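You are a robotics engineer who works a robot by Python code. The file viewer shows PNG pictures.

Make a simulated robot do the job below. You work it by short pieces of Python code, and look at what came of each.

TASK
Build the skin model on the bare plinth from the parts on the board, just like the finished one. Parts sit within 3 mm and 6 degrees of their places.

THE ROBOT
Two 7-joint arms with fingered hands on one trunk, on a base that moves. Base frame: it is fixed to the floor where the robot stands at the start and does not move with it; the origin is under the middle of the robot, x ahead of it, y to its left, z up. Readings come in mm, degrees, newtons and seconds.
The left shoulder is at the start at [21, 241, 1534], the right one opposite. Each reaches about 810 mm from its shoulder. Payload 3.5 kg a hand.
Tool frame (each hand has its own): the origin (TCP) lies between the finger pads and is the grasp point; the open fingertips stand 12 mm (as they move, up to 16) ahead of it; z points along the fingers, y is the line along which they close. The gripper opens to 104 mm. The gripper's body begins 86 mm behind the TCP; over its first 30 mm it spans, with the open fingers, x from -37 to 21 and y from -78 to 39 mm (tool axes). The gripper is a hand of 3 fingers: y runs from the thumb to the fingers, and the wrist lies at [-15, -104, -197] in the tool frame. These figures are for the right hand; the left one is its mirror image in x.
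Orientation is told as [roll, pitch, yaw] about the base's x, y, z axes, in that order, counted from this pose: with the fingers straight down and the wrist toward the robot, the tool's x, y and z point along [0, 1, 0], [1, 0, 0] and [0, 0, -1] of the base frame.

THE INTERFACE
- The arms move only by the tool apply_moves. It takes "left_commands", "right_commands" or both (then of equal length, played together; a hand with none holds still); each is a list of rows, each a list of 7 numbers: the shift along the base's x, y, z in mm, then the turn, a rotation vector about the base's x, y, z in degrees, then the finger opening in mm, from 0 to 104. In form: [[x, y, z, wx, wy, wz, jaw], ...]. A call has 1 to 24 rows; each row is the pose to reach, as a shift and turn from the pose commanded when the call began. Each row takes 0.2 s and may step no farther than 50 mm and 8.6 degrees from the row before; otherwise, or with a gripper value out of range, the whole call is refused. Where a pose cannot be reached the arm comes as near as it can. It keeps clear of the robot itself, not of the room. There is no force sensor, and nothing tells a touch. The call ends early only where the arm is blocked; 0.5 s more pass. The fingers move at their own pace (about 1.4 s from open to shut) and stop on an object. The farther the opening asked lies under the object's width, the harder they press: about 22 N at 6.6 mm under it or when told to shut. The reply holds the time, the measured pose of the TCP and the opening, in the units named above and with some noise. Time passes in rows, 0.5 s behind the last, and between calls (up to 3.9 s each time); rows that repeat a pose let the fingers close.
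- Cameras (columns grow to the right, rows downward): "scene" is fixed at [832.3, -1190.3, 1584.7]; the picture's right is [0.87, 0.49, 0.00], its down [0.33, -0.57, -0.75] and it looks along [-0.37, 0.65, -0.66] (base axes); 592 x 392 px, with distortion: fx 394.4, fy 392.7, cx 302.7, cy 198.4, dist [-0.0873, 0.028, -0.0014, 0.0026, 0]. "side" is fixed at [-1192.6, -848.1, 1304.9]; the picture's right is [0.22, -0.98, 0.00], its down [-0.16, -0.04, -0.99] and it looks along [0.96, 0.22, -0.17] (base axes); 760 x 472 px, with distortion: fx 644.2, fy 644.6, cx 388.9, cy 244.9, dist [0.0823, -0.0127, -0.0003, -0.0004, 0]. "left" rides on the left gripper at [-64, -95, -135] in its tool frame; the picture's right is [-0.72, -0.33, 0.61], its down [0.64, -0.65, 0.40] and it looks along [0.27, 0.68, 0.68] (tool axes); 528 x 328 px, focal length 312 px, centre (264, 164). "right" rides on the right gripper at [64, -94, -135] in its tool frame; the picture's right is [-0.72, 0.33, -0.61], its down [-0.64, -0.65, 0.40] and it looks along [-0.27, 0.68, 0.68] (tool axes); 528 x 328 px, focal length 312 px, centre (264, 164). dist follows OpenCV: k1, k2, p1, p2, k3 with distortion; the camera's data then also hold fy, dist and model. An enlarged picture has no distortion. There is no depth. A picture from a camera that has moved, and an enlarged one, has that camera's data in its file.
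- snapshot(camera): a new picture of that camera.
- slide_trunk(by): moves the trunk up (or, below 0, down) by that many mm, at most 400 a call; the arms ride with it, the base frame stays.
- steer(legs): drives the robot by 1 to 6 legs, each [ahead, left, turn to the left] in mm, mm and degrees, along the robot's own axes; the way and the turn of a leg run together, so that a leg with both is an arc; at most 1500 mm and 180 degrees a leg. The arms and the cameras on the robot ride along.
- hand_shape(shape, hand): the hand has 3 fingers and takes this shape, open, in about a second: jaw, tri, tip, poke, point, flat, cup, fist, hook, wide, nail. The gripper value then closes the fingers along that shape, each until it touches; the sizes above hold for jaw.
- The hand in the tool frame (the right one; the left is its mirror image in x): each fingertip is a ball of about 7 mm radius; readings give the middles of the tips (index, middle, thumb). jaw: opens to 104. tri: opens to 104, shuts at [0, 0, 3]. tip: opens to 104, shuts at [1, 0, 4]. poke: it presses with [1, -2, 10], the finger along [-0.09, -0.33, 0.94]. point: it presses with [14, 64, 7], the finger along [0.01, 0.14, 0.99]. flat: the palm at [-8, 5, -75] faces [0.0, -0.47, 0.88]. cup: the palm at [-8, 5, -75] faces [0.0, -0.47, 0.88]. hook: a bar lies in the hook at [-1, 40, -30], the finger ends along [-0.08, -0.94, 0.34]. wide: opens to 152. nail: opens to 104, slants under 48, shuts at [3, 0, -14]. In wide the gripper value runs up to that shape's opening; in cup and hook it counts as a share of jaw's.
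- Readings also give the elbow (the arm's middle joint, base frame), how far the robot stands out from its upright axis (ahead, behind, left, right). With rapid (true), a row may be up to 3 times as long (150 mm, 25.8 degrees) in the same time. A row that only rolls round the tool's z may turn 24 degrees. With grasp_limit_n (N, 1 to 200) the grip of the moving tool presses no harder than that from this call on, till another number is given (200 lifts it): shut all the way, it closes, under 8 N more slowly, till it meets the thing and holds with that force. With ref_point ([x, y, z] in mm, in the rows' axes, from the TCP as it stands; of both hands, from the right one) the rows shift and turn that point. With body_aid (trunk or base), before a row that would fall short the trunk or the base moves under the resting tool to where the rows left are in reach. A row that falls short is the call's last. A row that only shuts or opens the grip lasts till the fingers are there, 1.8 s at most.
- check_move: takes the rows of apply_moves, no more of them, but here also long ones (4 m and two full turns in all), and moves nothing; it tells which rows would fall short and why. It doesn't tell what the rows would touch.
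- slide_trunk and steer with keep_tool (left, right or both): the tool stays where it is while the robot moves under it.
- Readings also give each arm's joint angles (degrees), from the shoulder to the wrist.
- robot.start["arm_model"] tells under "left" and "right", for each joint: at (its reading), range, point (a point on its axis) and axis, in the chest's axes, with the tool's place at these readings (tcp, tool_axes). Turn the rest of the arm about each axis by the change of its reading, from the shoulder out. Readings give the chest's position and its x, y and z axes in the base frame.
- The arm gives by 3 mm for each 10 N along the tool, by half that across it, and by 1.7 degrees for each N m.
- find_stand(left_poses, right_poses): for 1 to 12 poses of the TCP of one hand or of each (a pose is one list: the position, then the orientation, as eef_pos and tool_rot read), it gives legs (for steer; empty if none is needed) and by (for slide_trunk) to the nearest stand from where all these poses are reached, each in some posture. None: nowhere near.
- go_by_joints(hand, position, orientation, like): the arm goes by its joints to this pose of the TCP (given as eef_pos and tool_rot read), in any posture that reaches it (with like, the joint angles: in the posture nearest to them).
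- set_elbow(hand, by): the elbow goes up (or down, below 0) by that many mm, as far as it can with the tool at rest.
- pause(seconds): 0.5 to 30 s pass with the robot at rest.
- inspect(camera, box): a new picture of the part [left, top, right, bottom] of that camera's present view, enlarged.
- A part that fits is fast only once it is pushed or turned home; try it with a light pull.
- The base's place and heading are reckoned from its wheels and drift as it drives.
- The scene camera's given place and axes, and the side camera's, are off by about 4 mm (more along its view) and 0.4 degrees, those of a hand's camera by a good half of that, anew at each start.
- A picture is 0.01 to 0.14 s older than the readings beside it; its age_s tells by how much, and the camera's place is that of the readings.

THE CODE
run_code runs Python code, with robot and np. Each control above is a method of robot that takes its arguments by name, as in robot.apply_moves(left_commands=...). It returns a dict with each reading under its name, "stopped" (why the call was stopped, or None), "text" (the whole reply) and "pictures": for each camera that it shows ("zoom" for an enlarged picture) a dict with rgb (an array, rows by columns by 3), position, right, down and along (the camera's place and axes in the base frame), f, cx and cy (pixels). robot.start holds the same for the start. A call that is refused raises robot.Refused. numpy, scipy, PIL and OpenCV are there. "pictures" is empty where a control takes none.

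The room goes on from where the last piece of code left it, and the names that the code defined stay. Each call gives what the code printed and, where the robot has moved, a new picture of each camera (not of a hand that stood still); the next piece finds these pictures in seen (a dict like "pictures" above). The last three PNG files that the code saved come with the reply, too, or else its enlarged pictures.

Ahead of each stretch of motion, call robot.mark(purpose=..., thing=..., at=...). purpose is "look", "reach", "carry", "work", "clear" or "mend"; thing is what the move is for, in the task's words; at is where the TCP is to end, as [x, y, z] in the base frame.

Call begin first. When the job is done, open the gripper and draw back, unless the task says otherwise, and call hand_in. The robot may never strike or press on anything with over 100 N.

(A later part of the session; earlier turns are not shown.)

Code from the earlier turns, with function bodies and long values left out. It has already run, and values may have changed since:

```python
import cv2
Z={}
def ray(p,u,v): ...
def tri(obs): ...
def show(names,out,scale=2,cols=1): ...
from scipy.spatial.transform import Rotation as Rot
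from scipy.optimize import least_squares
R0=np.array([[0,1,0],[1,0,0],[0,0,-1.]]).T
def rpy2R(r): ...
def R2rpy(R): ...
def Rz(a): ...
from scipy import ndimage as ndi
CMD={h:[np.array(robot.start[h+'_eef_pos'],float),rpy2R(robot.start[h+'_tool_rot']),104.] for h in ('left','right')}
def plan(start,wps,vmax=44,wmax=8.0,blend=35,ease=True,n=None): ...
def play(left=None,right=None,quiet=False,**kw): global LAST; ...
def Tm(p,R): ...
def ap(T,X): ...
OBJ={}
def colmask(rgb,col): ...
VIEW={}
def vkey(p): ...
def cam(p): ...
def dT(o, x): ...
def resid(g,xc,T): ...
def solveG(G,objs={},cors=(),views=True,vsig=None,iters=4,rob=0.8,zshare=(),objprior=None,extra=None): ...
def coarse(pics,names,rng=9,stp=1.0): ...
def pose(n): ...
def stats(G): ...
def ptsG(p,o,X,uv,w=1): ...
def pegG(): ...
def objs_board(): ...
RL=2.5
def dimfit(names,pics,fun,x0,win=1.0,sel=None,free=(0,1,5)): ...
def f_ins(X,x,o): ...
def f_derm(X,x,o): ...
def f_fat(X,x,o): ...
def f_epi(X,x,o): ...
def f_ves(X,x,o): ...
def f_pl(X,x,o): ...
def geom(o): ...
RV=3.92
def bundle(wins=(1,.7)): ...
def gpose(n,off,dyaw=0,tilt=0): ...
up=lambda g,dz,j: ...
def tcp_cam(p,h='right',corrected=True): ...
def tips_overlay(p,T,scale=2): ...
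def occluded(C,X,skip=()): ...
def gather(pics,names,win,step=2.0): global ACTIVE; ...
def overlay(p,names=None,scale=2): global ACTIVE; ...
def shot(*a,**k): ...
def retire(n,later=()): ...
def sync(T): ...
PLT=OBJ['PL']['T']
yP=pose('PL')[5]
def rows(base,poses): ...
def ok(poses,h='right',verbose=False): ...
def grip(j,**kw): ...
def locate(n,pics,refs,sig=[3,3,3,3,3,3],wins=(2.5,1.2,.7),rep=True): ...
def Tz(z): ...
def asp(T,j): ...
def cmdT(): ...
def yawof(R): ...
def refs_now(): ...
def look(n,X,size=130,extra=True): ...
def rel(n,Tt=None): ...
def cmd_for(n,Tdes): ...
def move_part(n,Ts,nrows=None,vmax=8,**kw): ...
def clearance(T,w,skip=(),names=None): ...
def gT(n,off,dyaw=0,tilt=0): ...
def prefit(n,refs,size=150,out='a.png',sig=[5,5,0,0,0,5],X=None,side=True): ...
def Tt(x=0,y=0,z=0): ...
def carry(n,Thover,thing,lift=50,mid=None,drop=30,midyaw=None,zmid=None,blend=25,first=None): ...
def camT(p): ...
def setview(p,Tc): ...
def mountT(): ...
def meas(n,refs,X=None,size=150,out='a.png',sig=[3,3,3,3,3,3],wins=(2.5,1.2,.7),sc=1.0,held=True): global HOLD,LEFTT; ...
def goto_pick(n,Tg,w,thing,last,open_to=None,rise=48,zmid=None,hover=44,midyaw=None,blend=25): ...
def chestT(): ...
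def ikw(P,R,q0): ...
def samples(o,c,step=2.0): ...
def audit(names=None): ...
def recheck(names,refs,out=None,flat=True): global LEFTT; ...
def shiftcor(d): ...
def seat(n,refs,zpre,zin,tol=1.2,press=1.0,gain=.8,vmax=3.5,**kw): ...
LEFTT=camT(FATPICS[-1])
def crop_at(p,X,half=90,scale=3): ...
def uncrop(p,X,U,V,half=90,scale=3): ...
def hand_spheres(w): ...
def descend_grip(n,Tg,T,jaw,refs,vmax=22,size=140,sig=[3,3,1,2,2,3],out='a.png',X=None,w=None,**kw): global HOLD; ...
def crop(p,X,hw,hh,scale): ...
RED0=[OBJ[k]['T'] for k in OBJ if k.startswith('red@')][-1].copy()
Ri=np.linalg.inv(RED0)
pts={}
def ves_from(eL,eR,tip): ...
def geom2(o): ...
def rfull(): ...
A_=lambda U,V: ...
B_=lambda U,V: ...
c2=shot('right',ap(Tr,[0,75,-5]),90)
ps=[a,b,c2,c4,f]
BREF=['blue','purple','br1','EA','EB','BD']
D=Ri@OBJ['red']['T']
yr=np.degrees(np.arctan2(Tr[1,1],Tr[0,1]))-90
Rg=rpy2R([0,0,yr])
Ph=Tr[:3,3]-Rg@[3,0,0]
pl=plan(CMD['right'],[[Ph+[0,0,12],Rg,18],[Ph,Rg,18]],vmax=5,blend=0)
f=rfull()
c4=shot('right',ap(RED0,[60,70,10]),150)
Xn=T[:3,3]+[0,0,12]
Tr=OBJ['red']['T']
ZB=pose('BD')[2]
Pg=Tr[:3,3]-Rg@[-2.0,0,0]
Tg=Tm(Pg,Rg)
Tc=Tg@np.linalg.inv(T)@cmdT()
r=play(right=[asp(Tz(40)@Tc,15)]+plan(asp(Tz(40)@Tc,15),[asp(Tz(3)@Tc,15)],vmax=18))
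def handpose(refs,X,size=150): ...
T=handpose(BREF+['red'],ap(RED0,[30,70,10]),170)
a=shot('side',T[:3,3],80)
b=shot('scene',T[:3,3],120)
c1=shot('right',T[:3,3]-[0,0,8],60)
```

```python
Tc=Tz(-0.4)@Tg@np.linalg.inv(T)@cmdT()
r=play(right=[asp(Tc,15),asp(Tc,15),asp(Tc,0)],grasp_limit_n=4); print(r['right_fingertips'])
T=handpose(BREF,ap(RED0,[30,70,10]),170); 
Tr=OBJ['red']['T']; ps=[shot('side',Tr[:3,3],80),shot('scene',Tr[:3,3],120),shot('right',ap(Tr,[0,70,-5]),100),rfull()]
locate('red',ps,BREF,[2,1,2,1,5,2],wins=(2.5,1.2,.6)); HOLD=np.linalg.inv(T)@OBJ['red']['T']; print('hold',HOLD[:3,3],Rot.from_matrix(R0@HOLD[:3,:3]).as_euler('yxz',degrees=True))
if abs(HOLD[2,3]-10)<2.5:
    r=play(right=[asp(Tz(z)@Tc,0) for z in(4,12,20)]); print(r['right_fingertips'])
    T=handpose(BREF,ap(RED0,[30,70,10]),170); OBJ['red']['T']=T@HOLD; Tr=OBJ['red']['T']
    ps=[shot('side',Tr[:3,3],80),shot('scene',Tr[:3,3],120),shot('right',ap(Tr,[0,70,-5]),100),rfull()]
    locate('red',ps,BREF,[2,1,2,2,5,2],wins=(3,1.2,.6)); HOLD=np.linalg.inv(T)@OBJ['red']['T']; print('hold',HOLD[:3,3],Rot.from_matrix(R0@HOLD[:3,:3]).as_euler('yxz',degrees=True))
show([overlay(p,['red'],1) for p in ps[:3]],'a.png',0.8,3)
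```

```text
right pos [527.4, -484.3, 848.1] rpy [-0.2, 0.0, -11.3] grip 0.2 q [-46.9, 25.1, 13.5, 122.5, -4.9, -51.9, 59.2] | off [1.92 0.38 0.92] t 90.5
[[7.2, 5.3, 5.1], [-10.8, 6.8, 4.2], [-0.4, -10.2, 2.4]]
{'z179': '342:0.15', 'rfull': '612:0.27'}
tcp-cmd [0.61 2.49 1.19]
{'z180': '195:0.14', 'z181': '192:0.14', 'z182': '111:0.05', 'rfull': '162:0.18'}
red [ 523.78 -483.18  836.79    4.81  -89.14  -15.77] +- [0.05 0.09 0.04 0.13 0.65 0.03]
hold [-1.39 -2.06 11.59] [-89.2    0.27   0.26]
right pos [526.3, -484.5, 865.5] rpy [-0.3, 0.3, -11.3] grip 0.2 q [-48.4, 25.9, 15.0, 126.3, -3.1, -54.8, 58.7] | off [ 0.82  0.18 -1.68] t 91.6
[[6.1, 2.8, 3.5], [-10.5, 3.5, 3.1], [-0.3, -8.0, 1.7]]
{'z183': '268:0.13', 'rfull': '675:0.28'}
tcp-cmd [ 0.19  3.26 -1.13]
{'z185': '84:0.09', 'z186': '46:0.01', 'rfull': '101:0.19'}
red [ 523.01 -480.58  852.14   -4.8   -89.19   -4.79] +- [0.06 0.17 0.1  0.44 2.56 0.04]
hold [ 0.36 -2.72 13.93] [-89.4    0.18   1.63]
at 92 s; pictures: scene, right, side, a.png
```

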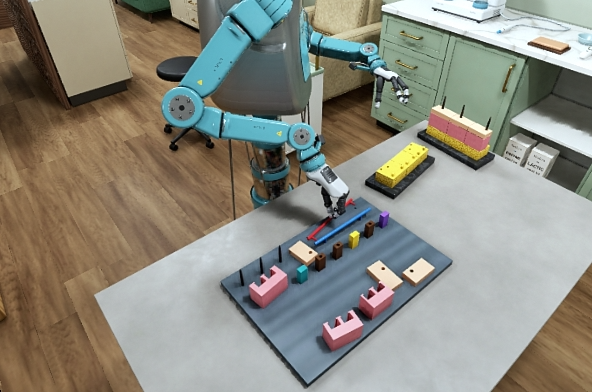

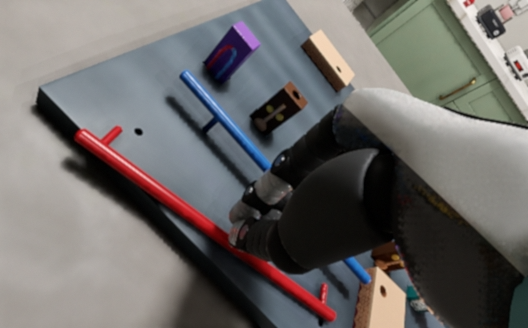

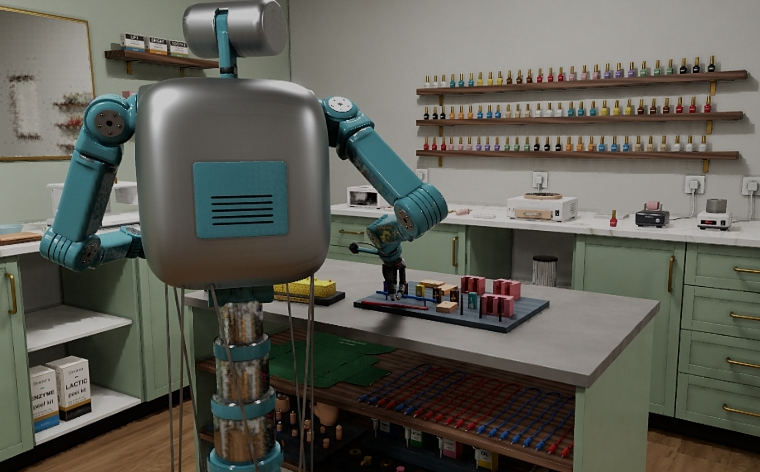

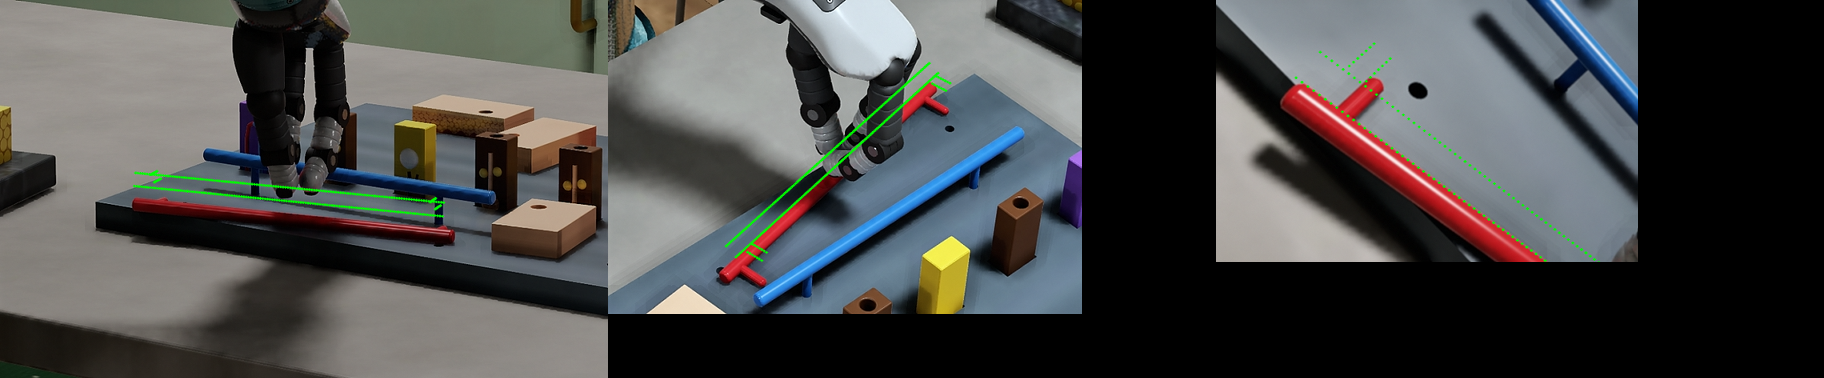

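```python
np_=[p for p in Z.values() if abs(p.get('t',0)-83.8)<.06]; print([(p['name'],p['cam']) for p in np_])
an=[p for p in np_ if p['cam']=='side'][0]; bn=[p for p in np_ if p['cam']=='scene'][0]; cn=[p for p in np_ if p['cam']=='right'][-1]; Tn=tcp_cam(cn); Xn=Tn[:3,3]+[0,0,12]; Tni=np.linalg.inv(Tn)
def onx(obs,x):
    o,d=ray(*obs); o=ap(Tni,o); d=Tni[:3,:3]@d; return o+d*(x-o[0])/d[0]
for nm,s_,c_ in(('mid DIP',(382,216),(993-792,300)),('mid PIP',(468,196),(1145-792,413)),('thumb IP',(226,352),(808-792,215))):
    X,e=tri([uncrop(an,Xn,*s_),uncrop(bn,Xn,*c_)]); print(nm,ap(Tni,X),e)
for x in(-2,2,6): print('index PIP',onx(uncrop(bn,Xn,1295-792,352),x))
print('index DIP',onx(uncrop(an,Xn,381,268),-3),onx(uncrop(an,Xn,381,268),-1))
print('nail bottom (side)',[onx(uncrop(an,Xn,292,351),x) for x in(2,3.7,5)])
# present place of the rod
OBJ['red']['T']=[OBJ[k]['T'] for k in OBJ if k=='red'][0]; Tr=RED0@Tm([-9.8,5.6,-5.93],Rot.from_euler('yxz',[-85.6,0,9.5],degrees=True).as_matrix()); OBJ['red']['T']=Tr
ps=[shot('side',Tr[:3,3],80),shot('scene',Tr[:3,3],120),shot('right',ap(Tr,[0,70,-5]),100),rfull()]
locate('red',ps,BREF,[2,1,.1,1,1,2],wins=(2,1.2,.6)); D=Ri@OBJ['red']['T']; print(D[:3,3],Rot.from_matrix(D[:3,:3]).as_euler('yxz',degrees=True))
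show([cv2.resize(an['rgb'][150:300,300:500].astype(np.uint8),None,fx=4,fy=4,interpolation=cv2.INTER_CUBIC),cv2.resize(bn['rgb'][90:240,200:400].astype(np.uint8),None,fx=4,fy=4,interpolation=cv2.INTER_CUBIC)],'a.png',1,2)
```

```text
[('z171', 'right'), ('z172', 'right'), ('z173', 'side'), ('z174', 'scene')]
mid DIP [-18.66   0.85 -30.63] [0.28 0.28]
mid PIP [-20.91  30.18 -27.69] [0.16 0.16]
thumb IP [-10.15 -40.12 -17.63] [0.35 0.35]
index PIP [ -2.    42.21 -33.31]
index PIP [  2.    39.65 -28.95]
index PIP [  6.    37.09 -24.59]
index DIP [ -3.    37.36 -12.94] [ -1.    42.14 -11.68]
nail bottom (side) [array([ 2.  , 13.17, -4.55]), array([ 3.7 , 17.15, -3.47]), array([ 5.  , 20.19, -2.64])]
{'z187': '221:0.13', 'z188': '166:0.37', 'z189': '61:0.17', 'rfull': '218:0.68'}
red [ 523.31 -483.06  836.61   -0.76  -85.75   -9.64] +- [0.06 0.09 0.04 0.11 0.55 0.05]
[-10.26   5.52  -6.1 ] [-85.75  -0.06   9.96]
at 92 s; pictures: a.png
```

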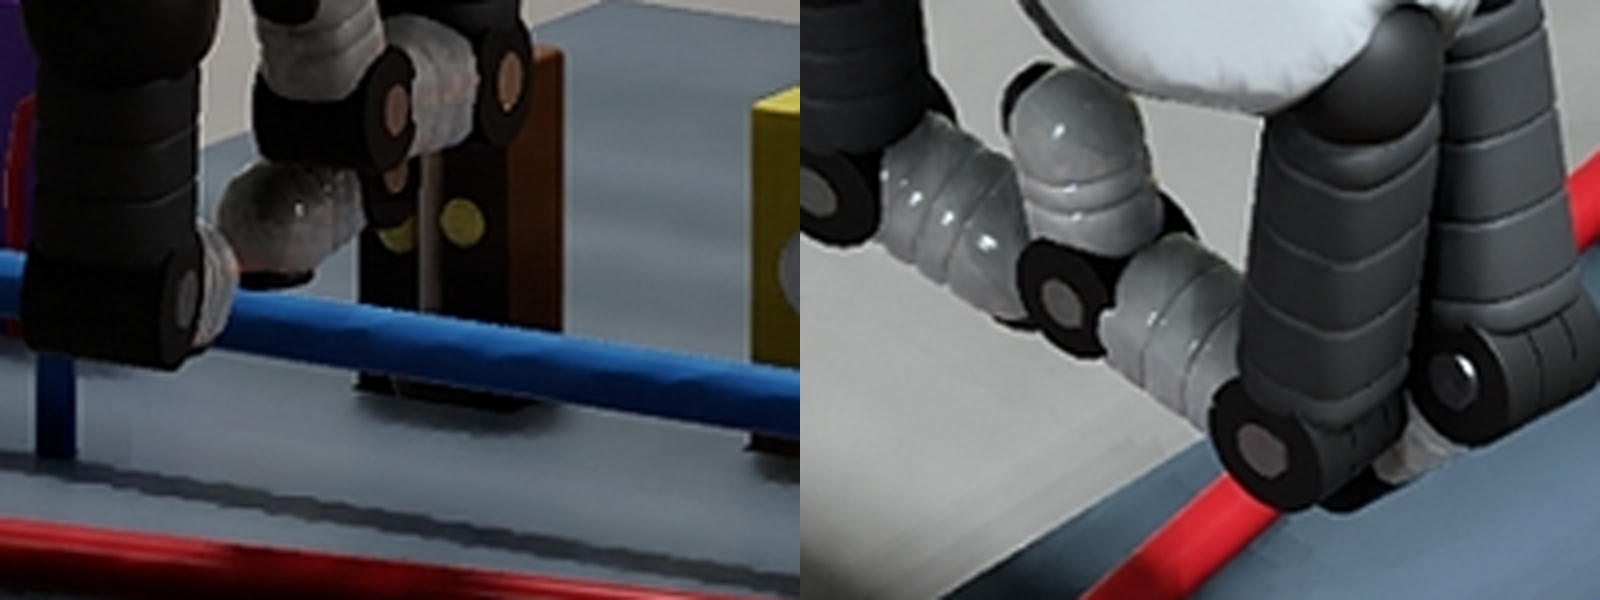

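```python
T=handpose(BREF+['red'],ap(RED0,[30,70,10]),170)
Tr=OBJ['red']['T']; yr=np.degrees(np.arctan2(Tr[1,1],Tr[0,1]))-90; Rg=rpy2R([0,0,yr])
Pg=Tr[:3,3]-Rg@[3.0,-1.5,0]; Pg[2]=ZB-3.5; Tg=Tm(Pg,Rg); Tc=Tg@np.linalg.inv(T)@cmdT()
robot.mark(purpose='mend',thing='red vessel, lying on the board',at=Pg.tolist())
r=play(right=plan(CMD['right'],[asp(Tz(49)@Tc,14)],vmax=20),quiet=True,grasp_limit_n=200)
r=robot.hand_shape(shape='nail',hand='right'); LAST=r; CMD['right'][2]=104
r=play(right=[asp(Tz(49)@Tc,14)]+plan(asp(Tz(49)@Tc,14),[asp(Tz(9)@Tc,14)],vmax=18)); print(r['right_fingertips'])
T=handpose(BREF+['red'],ap(RED0,[30,70,10]),170); print('rod in tool',ap(np.linalg.inv(T),Tr[:3,3]))
Xn=T[:3,3]+[0,0,12]; a=shot('side',Xn,80); b=shot('scene',Xn,120); c1=shot('right',T[:3,3],60)
show([crop_at(a,Xn),crop_at(b,Xn+Rg[:,1]*15),c1['rgb']],'a.png',1,3)
```

```text
{'z190': '302:0.15', 'rfull': '835:0.32'}
tcp-cmd [-0.19  3.22 -0.87]
right pos [524.9, -490.3, 838.7] rpy [0.0, -0.2, -10.2] grip 13.5 q [-47.3, 25.3, 13.2, 119.8, -5.3, -48.2, 59.3] | off [ 0.43 -0.8  -0.34] t 96.7
[[2.7, 14.3, -12.9], [-9.2, -3.3, -47.2], [2.9, -14.7, -15.3]]
{'z191': '423:0.27', 'rfull': '616:0.45'}
tcp-cmd [ 2.2   2.21 -1.5 ]
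rod in tool [ 3.56 -4.07  0.91]
at 97 s; pictures: scene, right, side, a.png
```

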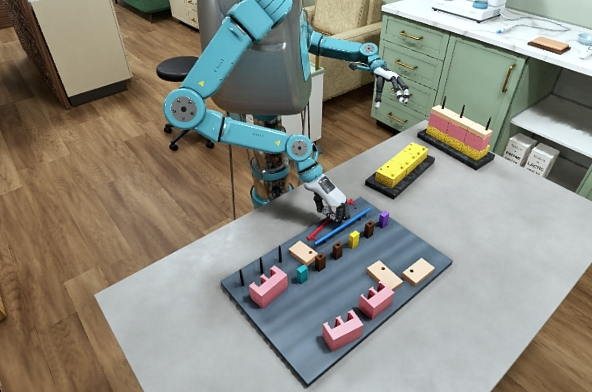

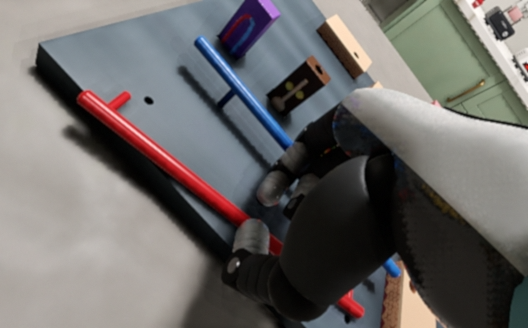

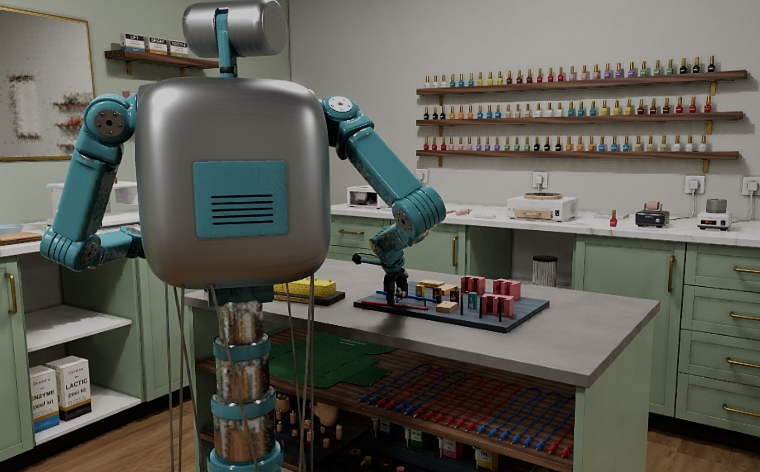

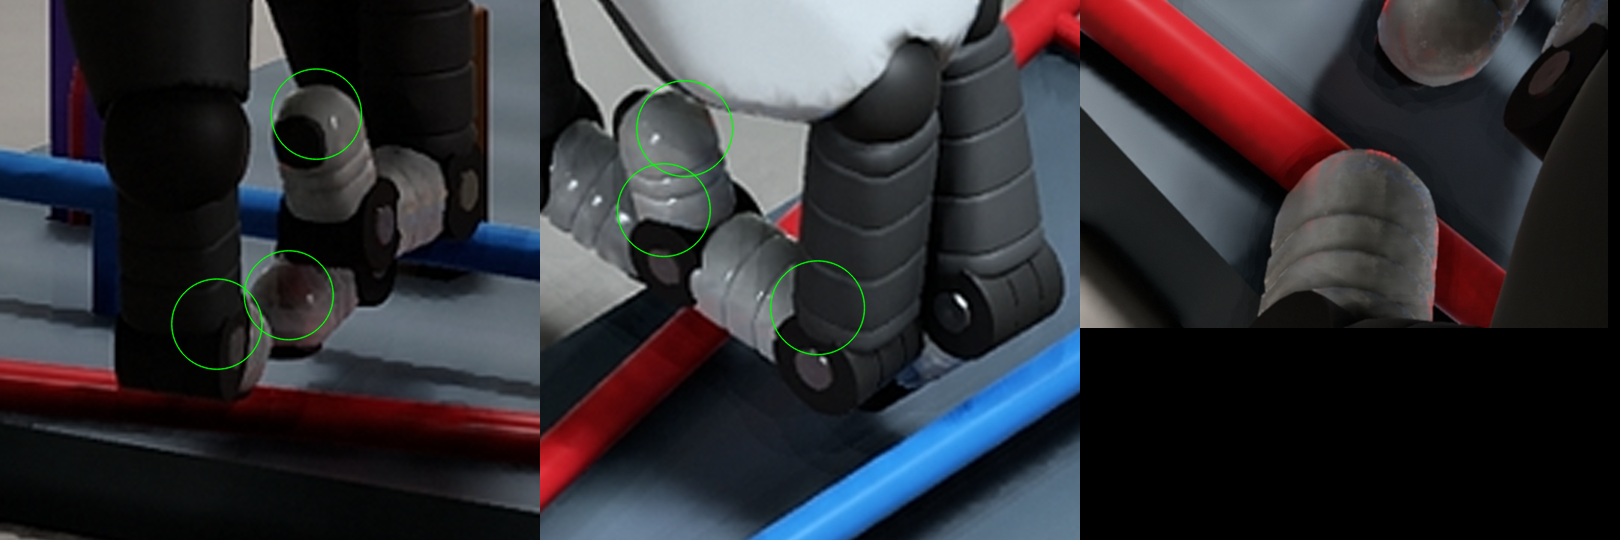

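```python
f=rfull(); c4=shot('right',ap(RED0,[60,75,10]),150); c2=shot('right',ap(Tr,[0,60,-5]),100); VIEW[vkey(f)]=np.zeros(6)
for win in(3,1.5,.8): G=gather([c4,f],['blue','purple','br1','BD','EA'],win); solveG(G,rob=1.5)
stats(G); T=tcp_cam(f); print('tcp-cmd',T[:3,3]-CMD['right'][0],VIEW[vkey(f)])
a=shot('side',Tr[:3,3],80); b=shot('scene',Tr[:3,3],120)
for win in(3,1.5,.8): G=gather([a,b,c2],['red'],win,1.5); solveG(G,{'red':[2,2,.1,.05,.05,2]},views=False,rob=1.5)
stats(G); D=Ri@OBJ['red']['T']; print(D[:3,3],Rot.from_matrix(D[:3,:3]).as_euler('yxz',degrees=True)); print('rod in tool',ap(np.linalg.inv(T),OBJ['red']['T'][:3,3]))
show([overlay(p,['red','blue','BD','purple','br1'],1.5) for p in(b,f,c2,c4)],'a.png',1,2)
```

```text
{'z195': '243:0.10', 'rfull': '381:0.24'}
tcp-cmd [ 0.37  2.25 -0.64] [-1.8  -0.03 -0.25  0.07  0.   -0.03]
{'z197': '216:0.15', 'z198': '182:0.30', 'z196': '125:0.11'}
[-11.17   5.25  -6.09] [-85.75   0.1   10.83]
rod in tool [ 3.75 -3.2   1.77]
at 97 s; pictures: a.png
```

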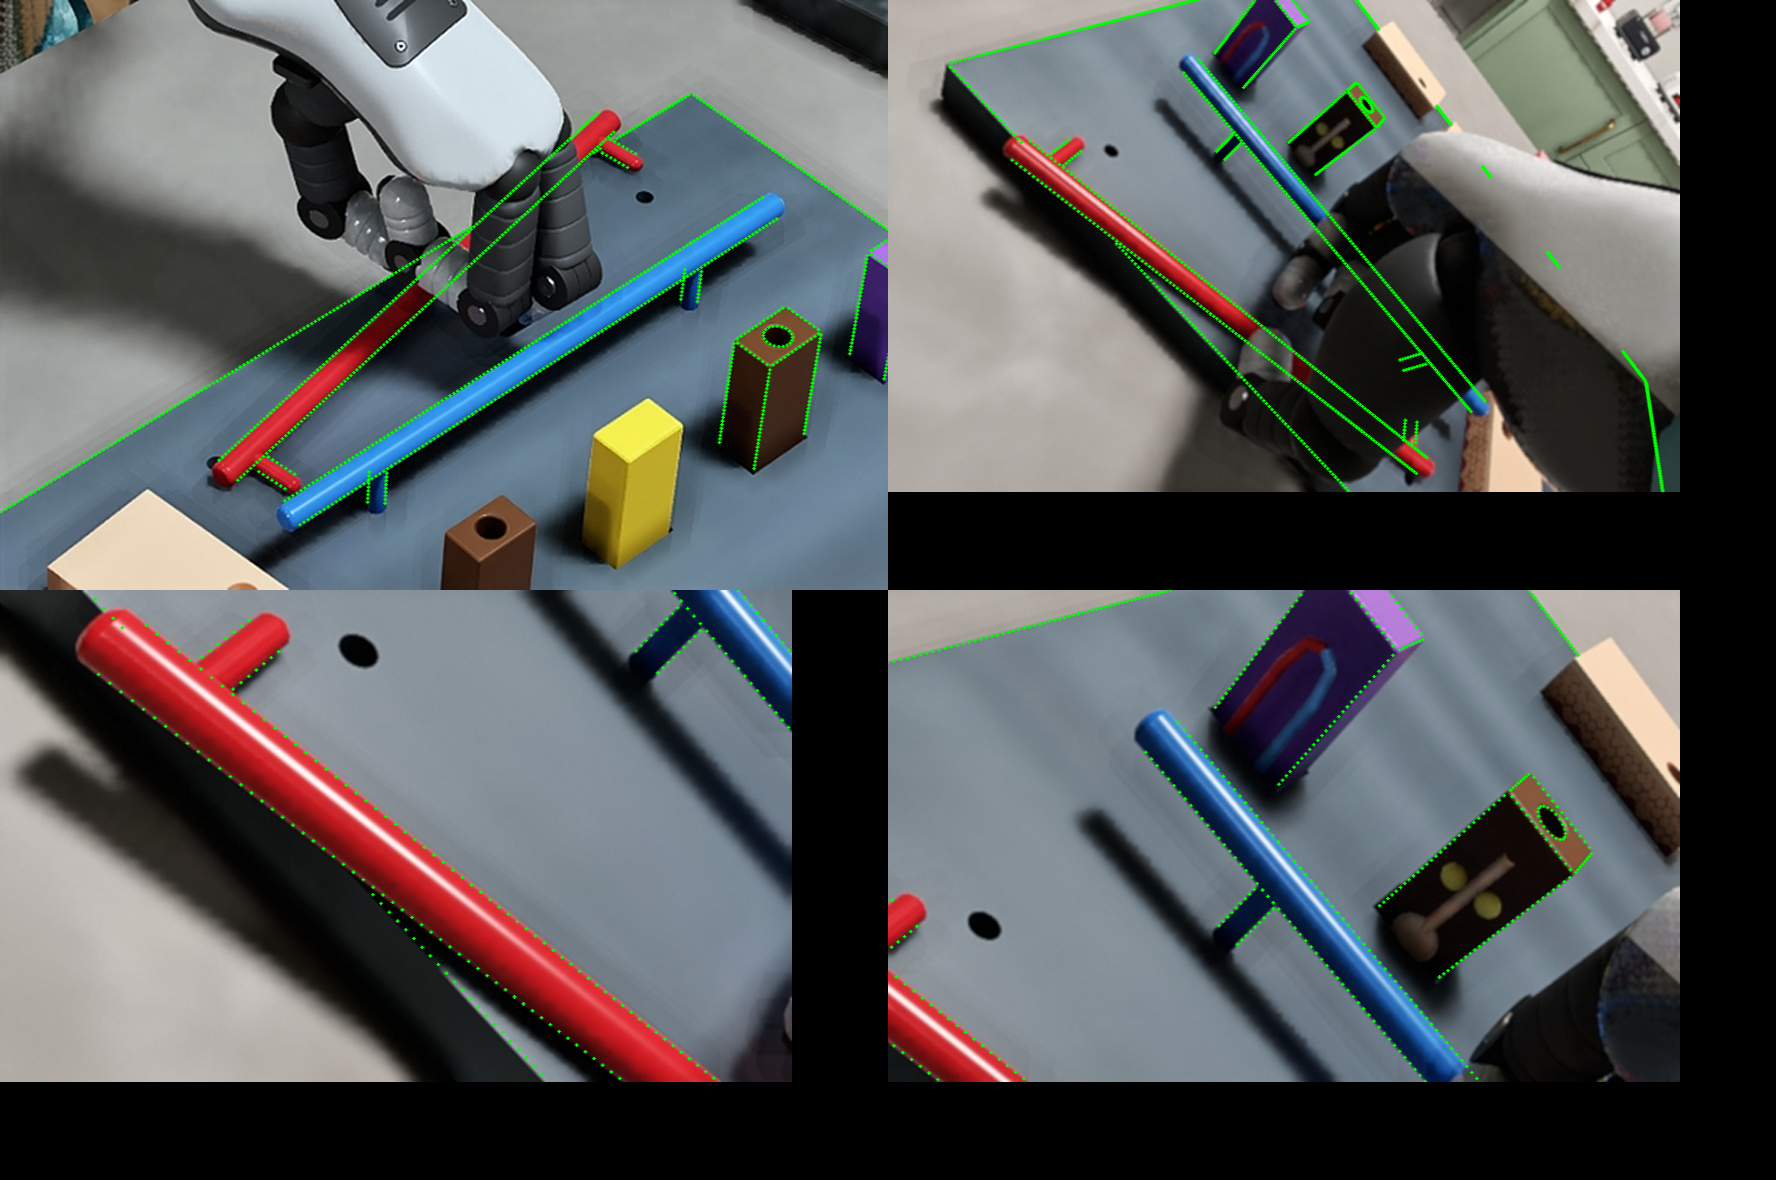

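```python
Tr=OBJ['red']['T']; c0=CMD['right']; Rg=c0[1]; p1=c0[0]+Rg@[0.7,-2.6,0]
r=play(right=[[p1-[0,0,3],Rg,14],[p1-[0,0,8],Rg,14],[p1-[0,0,10.6],Rg,14],[p1-[0,0,10.6],Rg,14],[p1-[0,0,10.6],Rg,0]],grasp_limit_n=5); print(r['right_fingertips'])
def vesfit(n,refs,sig=[2,1,3,2,15,3],wins=(3,1.5,.7),side=True,Xref=None):
    global HOLD
    Tr=OBJ[n]['T']; f=rfull(); c4=shot('right',ap(RED0,[60,75,10]) if Xref is None else Xref,150); c2=shot('right',ap(Tr,[0,65,-5]),100)
    for win in(3,1.5,.8): solveG(gather([c4,f],refs,win),rob=1.5)
    ps=[shot('side',Tr[:3,3],80),shot('scene',Tr[:3,3],120),c2,f]; T0=Tr.copy()
    for win in wins: G=gather(ps,[n],win,1.5); solveG(G,{n:sig},views=False,rob=1.5,objprior={n:T0})
    stats(G); T=tcp_cam(f); HOLD=np.linalg.inv(T)@OBJ[n]['T']; print('tcp-cmd',T[:3,3]-CMD['right'][0],'hold',HOLD[:3,3],Rot.from_matrix(R0@HOLD[:3,:3]).as_euler('yxz',degrees=True))
    return ps,T
BREF2=['blue','purple','br1','BD','EA']
ps,T=vesfit('red',BREF2)
c1=shot('right',T[:3,3]+[0,0,8],60)
show([overlay(p,['red'],1) for p in ps[1:3]]+[c1['rgb']],'a.png',1,3)
```

```text
right pos [522.7, -490.5, 829.5] rpy [0.1, -0.1, -10.3] grip 5.3 q [-46.7, 24.3, 12.6, 118.0, -6.5, -46.6, 59.4] | off [ 0.66 -2.16  1.05] t 98.3
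[[3.9, 7.4, -12.5], [-9.2, -3.3, -47.2], [3.5, -11.1, -14.3]]
{'z201': '198:0.27', 'z202': '183:0.28', 'z200': '123:0.14', 'rfull': '164:0.26'}
tcp-cmd [0.72 1.38 0.84] hold [ 3.84 -1.14 -7.37] [-85.96  -0.15   0.95]
at 98 s; pictures: scene, right, side, a.png
```

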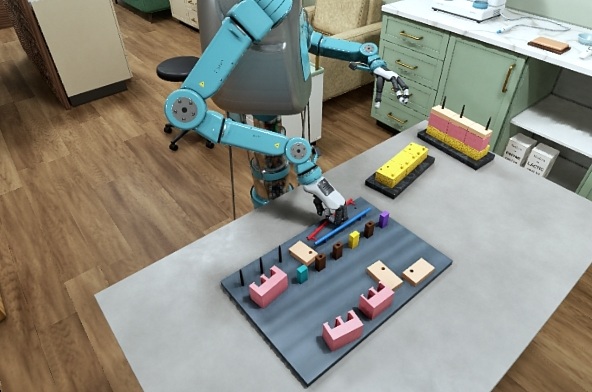

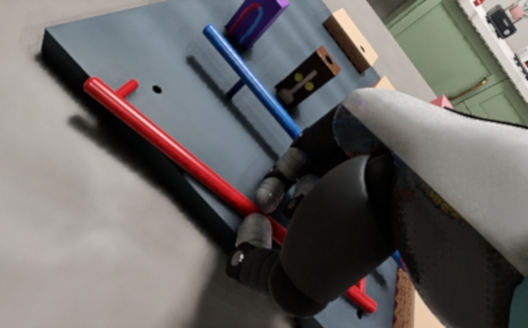

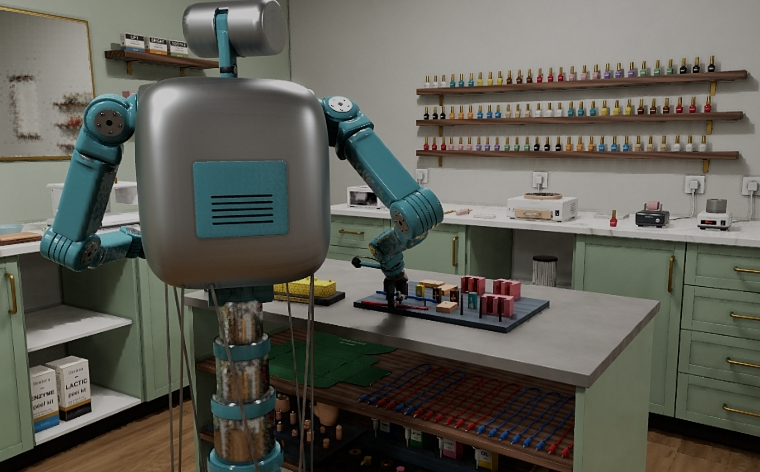

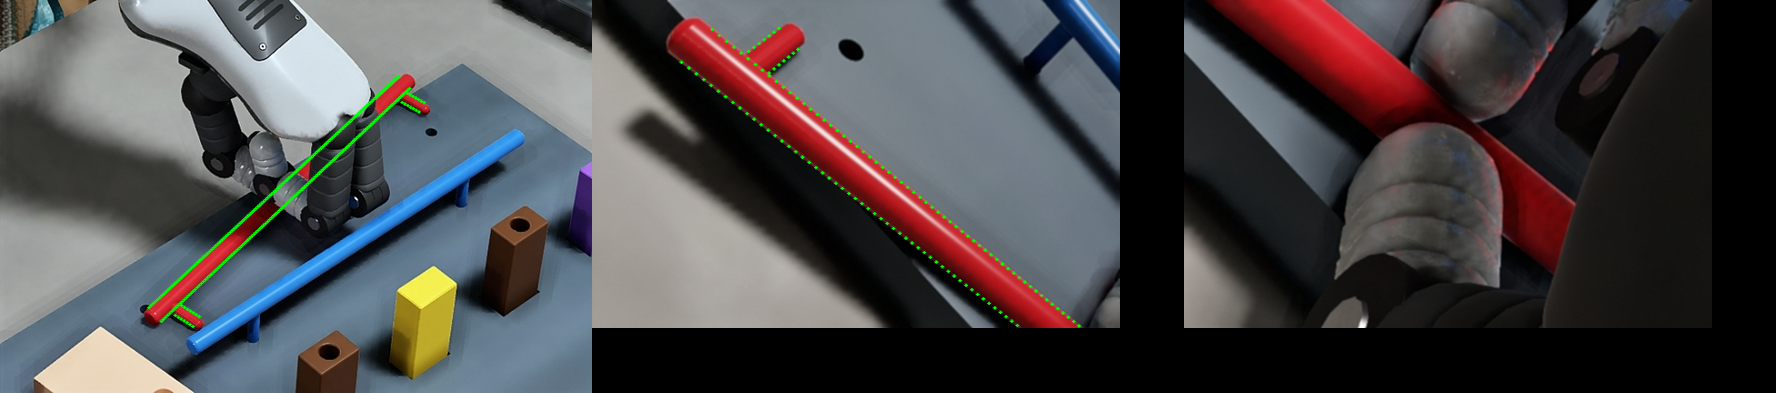

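```python
c0=CMD['right']; r=play(right=[[c0[0]+[0,0,z],c0[1],0] for z in(4,12,20,28,36)]); print(r['right_fingertips'])
OBJ['red']['T']=Tz(34.5)@OBJ['red']['T']
ps,T=vesfit('red',BREF2,sig=[2,1,3,3,15,3],wins=(4,2,1,.7))
show([overlay(p,['red'],1) for p in ps[:3]],'a.png',.9,3)
```

```text
right pos [522.2, -487.2, 864.4] rpy [0.1, 0.0, -10.3] grip 3.9 q [-49.9, 25.9, 15.5, 125.5, -3.1, -51.7, 58.6] | off [ 0.16  1.14 -0.05] t 99.8
[[3.4, 7.4, -14.5], [-8.7, -2.6, -56.9], [3.6, -10.9, -15.6]]
{'z206': '134:0.57', 'z207': '164:0.08', 'z205': '41:0.26', 'rfull': '101:0.56'}
tcp-cmd [ 1.05  2.45 -0.86] hold [ 2.55 -1.36 -8.69] [-84.95  -0.09   1.38]
at 100 s; pictures: scene, right, side
```

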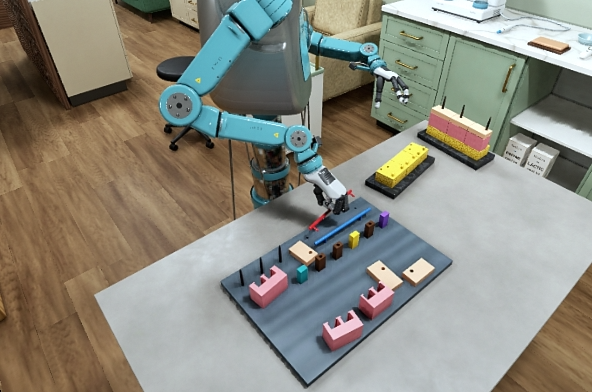

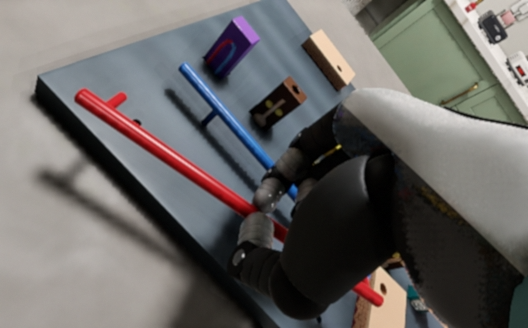

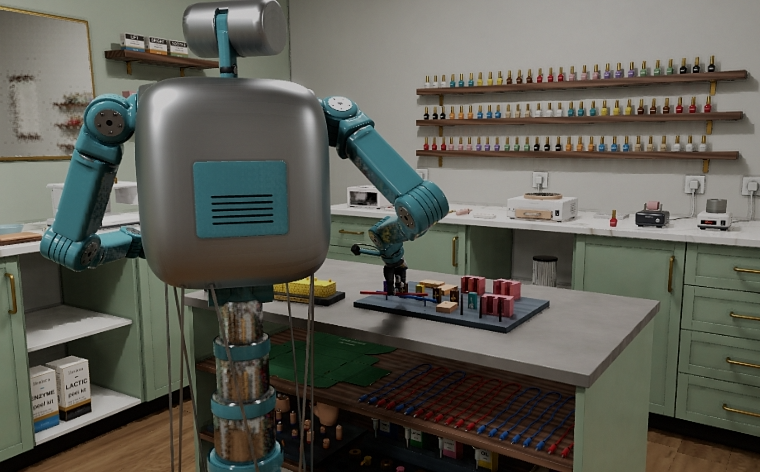

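```python
_show0=show
def show(names,out,scale=2,cols=1):
    w=max(np.asarray(Z[n]['rgb'] if isinstance(n,str) else n).shape[1] for n in names)
    _show0(names,out,min(scale,1850/(w*cols)),cols)
def maskfit(n,pics,sig=[3,3,3,3,20,3],gate=12,maxpx=500):
    o=OBJ[n]; T0=o['T'].copy(); R_=[]; rs=np.random.RandomState(0)
    segs=[(np.array(a,float),np.array(b,float),r) for a,b,r in o['Cy']]
    if o['kind']=='ves': segs=[(np.array([0,-99.,0]),np.array([0,99.,0]),RV)]+[(np.array([0,s*o['leg'],-o['L']-1.5]),np.array([0,s*o['leg'],-4.]),RL) for s in(-1,1)]
    def dist(T,O,Dr):
        Ti=np.linalg.inv(T); Ol=ap(Ti,O); Dl=Dr@Ti[:3,:3].T; out=[]
        for a,b,r in segs:
            u=b-a; w=a-Ol; up=u-Dl*(Dl@u)[:,None]; wp=w-Dl*(Dl*w).sum(1)[:,None]
            t=np.clip(-(wp*up).sum(1)/(up*up).sum(1),0,1); out.append(wp+up*t[:,None])
        out=np.array(out); d=np.linalg.norm(out,axis=2)-np.array([s[2] for s in segs])[:,None]; k=d.argmin(0); i=np.arange(len(k))
        return out[k,i]@T[:3,:3].T,d[k,i],k
    for p in pics:
        c=cam(p); m=colmask(np.asarray(p['rgb']).reshape(-1,3),o['col']).reshape(p['rgb'].shape[:2]); m=ndi.binary_fill_holes(ndi.binary_closing(m,iterations=3)); m=ndi.binary_opening(m,iterations=1)
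        v,u=np.nonzero(m)
        if len(u)<20: continue
        Dr=c['along']+((u+.5-c['cx'])/c['f'])[:,None]*c['right']+((v+.5-c['cy'])/c['f'])[:,None]*c['down']; Dr/=np.linalg.norm(Dr,axis=1)[:,None]; O=np.tile(c['position'],(len(u),1))
        k=np.nonzero(dist(T0,O,Dr)[1]<gate)[0]; k=rs.permutation(k)[:maxpx*3]; R_.append((O[k],Dr[k]))
    O=np.vstack([r[0] for r in R_]); Dr=np.vstack([r[1] for r in R_])
    def Tx(x): return T0@Tm(x[:3],Rot.from_rotvec(np.radians(x[3:])).as_matrix())
    def f(x):
        v,d,k=dist(Tx(x),O,Dr); return np.r_[np.maximum(d,0)*1.0,(v*0.12).ravel(),x/np.array(sig)*0.5]
    r=least_squares(f,np.zeros(6),loss='soft_l1',f_scale=1.0,x_scale=[1,1,1,1,5,1]); o['T']=Tx(r.x); return r.x
print(maskfit('red',ps))
T0=OBJ['red']['T'].copy()
for win in(1,.6): G=gather(ps,['red'],win,1.5); solveG(G,{'red':[1,1,1,1,8,1]},views=False,rob=1,objprior={'red':T0})
stats(G); HOLD=np.linalg.inv(T)@OBJ['red']['T']; print('hold',HOLD[:3,3],Rot.from_matrix(R0@HOLD[:3,:3]).as_euler('yxz',degrees=True))
show([overlay(p,['red'],1) for p in ps[:3]],'a.png',1,3)
```

```text
[-0.05 -0.2   0.5   1.73  5.74  3.11]
{'z206': '242:0.08', 'z207': '172:0.09', 'z205': '107:0.08', 'rfull': '153:0.23'}
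hold [ 3.21 -1.98 -7.54] [-80.4   -3.05   3.13]
at 100 s; pictures: a.png
```

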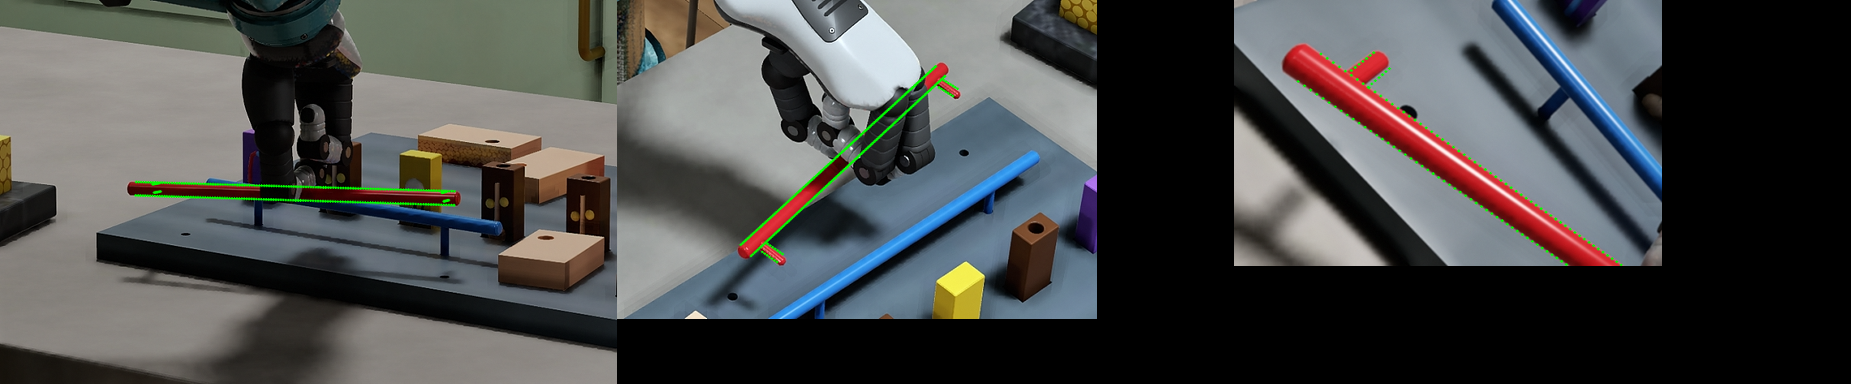

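```python
ZF=pose('FC')[2]+34
def hand_for_axis(c,yaw,pitch=0):
    """hand pose that puts the held rod's middle at c, its axis level and along this yaw, the tool pitched as given"""
    R=rpy2R([0,pitch,yaw]); u=R@HOLD[:3,1]; w=Rz(yaw)[:,1]; ax=np.cross(u,w); R=Rot.from_rotvec(ax/np.linalg.norm(ax)*np.arccos(np.clip(u@w,-1,1))).as_matrix()@R
    return Tm(c-R@HOLD[:3,3],R)
cR=ap(PLT,[-5,-80,0]); cR[2]=ZF+3.9
Hs=hand_for_axis(cR,yP+30); OFFP=np.array([1.7,2.2,-0.5]); print(R2rpy(Hs[:3,:3]))
Hc=Tt(*(-OFFP))@Hs; c0=CMD['right']
pl=plan(c0,[[c0[0]+[0,0,25],c0[1],0],[np.array([575,-370,900.]),rpy2R([0,0,4]),0],asp(Tz(28)@Hc,0),asp(Tz(8)@Hc,0)],vmax=32,wmax=5,blend=20)
FREF=['FA','FB','FC','PL']
def vesmeas(n,refs=FREF,sig=[3,3,3,3,20,3],out='a.png',held=True,gate=12):
    global HOLD,LEFTT
    Tr=OBJ[n]['T']; f=rfull(); eL=ap(Tr,[0,OBJ[n]['leg']-5,-9]); eR=ap(Tr,[0,-OBJ[n]['leg']+5,-9])
    R_=[shot('right',eL,95),shot('right',ap(PLT,[0,20,30]),170),f]; S_=[shot('scene',Tr[:3,3],170)]
    L_=[shot('left',eL,80),shot('left',eR,100),shot('left',PLT[:3,3]+[0,0,30],270)]; setview(L_[0],LEFTT)
    for win in(3,1.5,.7): solveG(gather(R_+L_,refs,win),rob=1.5)
    T=tcp_cam(f)
    if held: OBJ[n]['T']=T@HOLD
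    maskfit(n,[R_[0],f]+S_+L_,sig,gate=gate); T0=OBJ[n]['T'].copy()
    for win in(1,.5): G=gather(R_+S_+L_,refs+[n],win,1.5); solveG(G,{n:[1,1,1,1,8,1]},rob=1,objprior={n:T0})
    stats([g for g in G if g['o']==n]); T=tcp_cam(f); LEFTT=camT(L_[0]); HOLD=np.linalg.inv(T)@OBJ[n]['T']
    Tr=OBJ[n]['T']; D=np.linalg.inv(PLT)@Tr
    print('tcp-cmd',T[:3,3]-CMD['right'][0],'hold',HOLD[:3,3],Rot.from_matrix(R0@HOLD[:3,:3]).as_euler('yxz',degrees=True))
    print('on plinth',D[:3,3]-[0,0,ZF-PLT[2,3]],'roll,pitch,yaw',Rot.from_matrix(D[:3,:3]).as_euler('yxz',degrees=True))
    if out: show([overlay(p,[n],1) for p in(R_[0],L_[0],L_[1])],out,1,3)
    return R_+S_+L_,T
if ok(pl+[asp(Hc,0)]):
    robot.mark(purpose='mend',thing='red vessel, to right it on the fat layer',at=Hs[:3,3].tolist())
    r=play(right=pl); OBJ['red']['T']=Tz(8)@Hs@HOLD
    ps,T=vesmeas('red')
```

```text
[ 3.05  0.08 14.5 ]
right pos [595.1, -255.6, 877.9] rpy [2.9, 0.3, 14.3] grip 3.9 q [-8.7, 27.8, -15.8, 117.4, -0.1, -67.9, 45.4] | off [-0.78 -0.73 -0.02] t 102.4
{'z208': '86:0.05', 'z209': '90:0.09', 'rfull': '169:0.19', 'z210': '162:0.16', 'z211': '94:0.09', 'z212': '81:0.13', 'z213': '203:0.14'}
tcp-cmd [-0.02  2.14  0.82] hold [ 3.94 -1.73 -7.09] [-77.55  -4.53   3.4 ]
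on plinth [ -6.75 -79.61  12.81] roll,pitch,yaw [-77.38  -1.64  30.12]
at 102 s; pictures: scene, right, side, a.png
```

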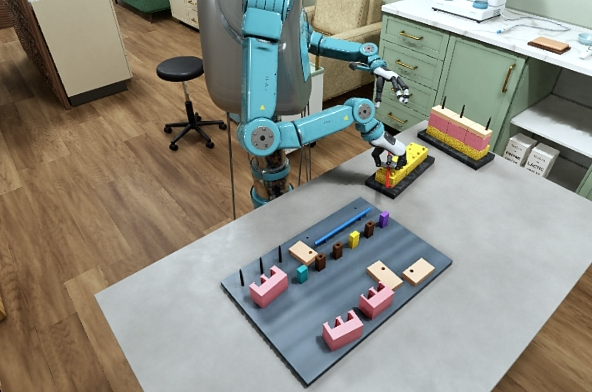

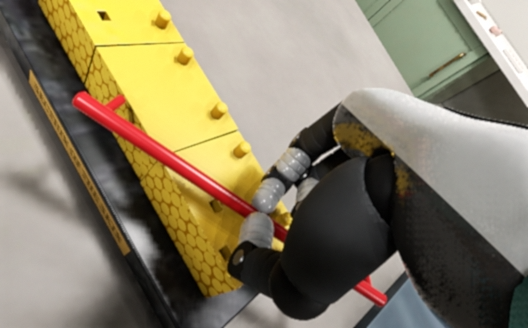

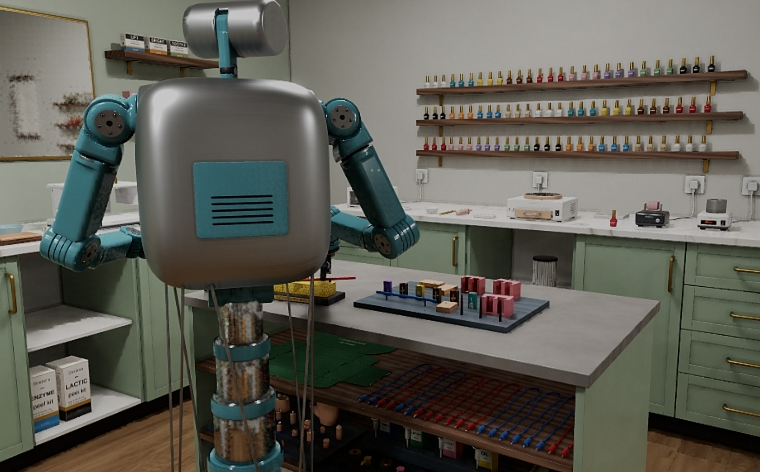

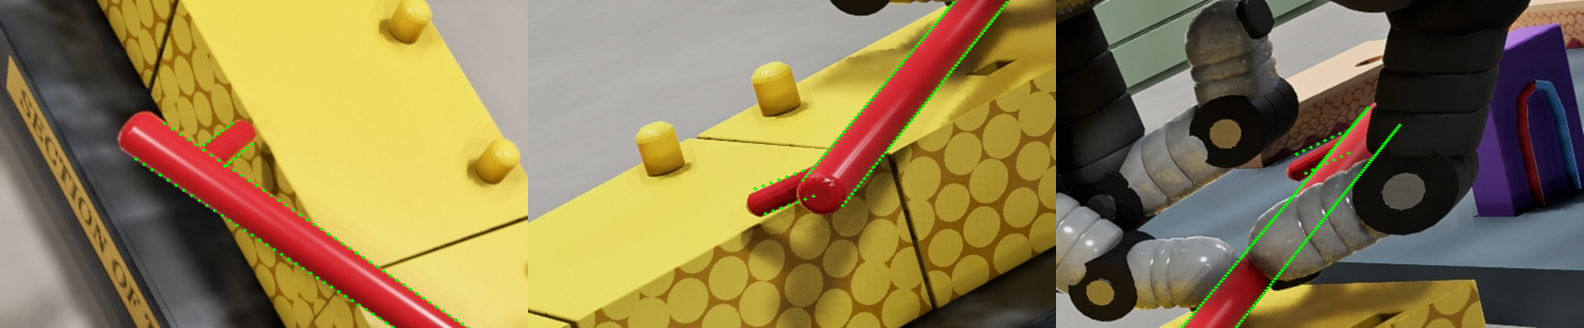

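```python
c0=CMD['right']; R1=Rot.from_rotvec(np.radians(-1.5)*Rz(yP+30)[:,0]).as_matrix()@c0[1]; p1=c0[0]-[0,0,9.2]
r=play(right=[[c0[0]-[0,0,5],R1,0],[p1,R1,0],[p1,R1,0],[p1,R1,13.5],[p1,R1,13.5],[p1,R1,13.5]]); print(r['right_fingertips'])
OBJ['red']['T']=PLT@Tm([-6.75+4,-79.6+2.3,ZF-PLT[2,3]+3.9],Rot.from_euler('yxz',[-15,0,30],degrees=True).as_matrix())
ps,T=vesmeas('red',sig=[5,3,1,1,60,3],held=False,gate=22)
```

```text
right pos [595.6, -254.5, 868.7] rpy [1.5, 0.0, 14.3] grip 11.6 q [-8.6, 26.9, -16.8, 115.6, -2.7, -67.1, 45.5] | off [-0.28  0.37 -0.02] t 104.4
[[2.9, 11.8, -14.2], [-8.7, -2.6, -56.9], [2.1, -14.5, -16.3]]
{'z214': '86:0.06', 'z215': '94:0.10', 'rfull': '158:0.15', 'z216': '173:0.08', 'z217': '81:0.09', 'z218': '72:0.10', 'z219': '250:0.19'}
tcp-cmd [0.06 1.9  0.42] hold [ 4.13  1.26 -7.78] [-31.59  -1.62   3.28]
on plinth [ -4.16 -78.17   3.81] roll,pitch,yaw [-31.79  -0.22  29.96]
at 104 s; pictures: scene, right, side, a.png
```

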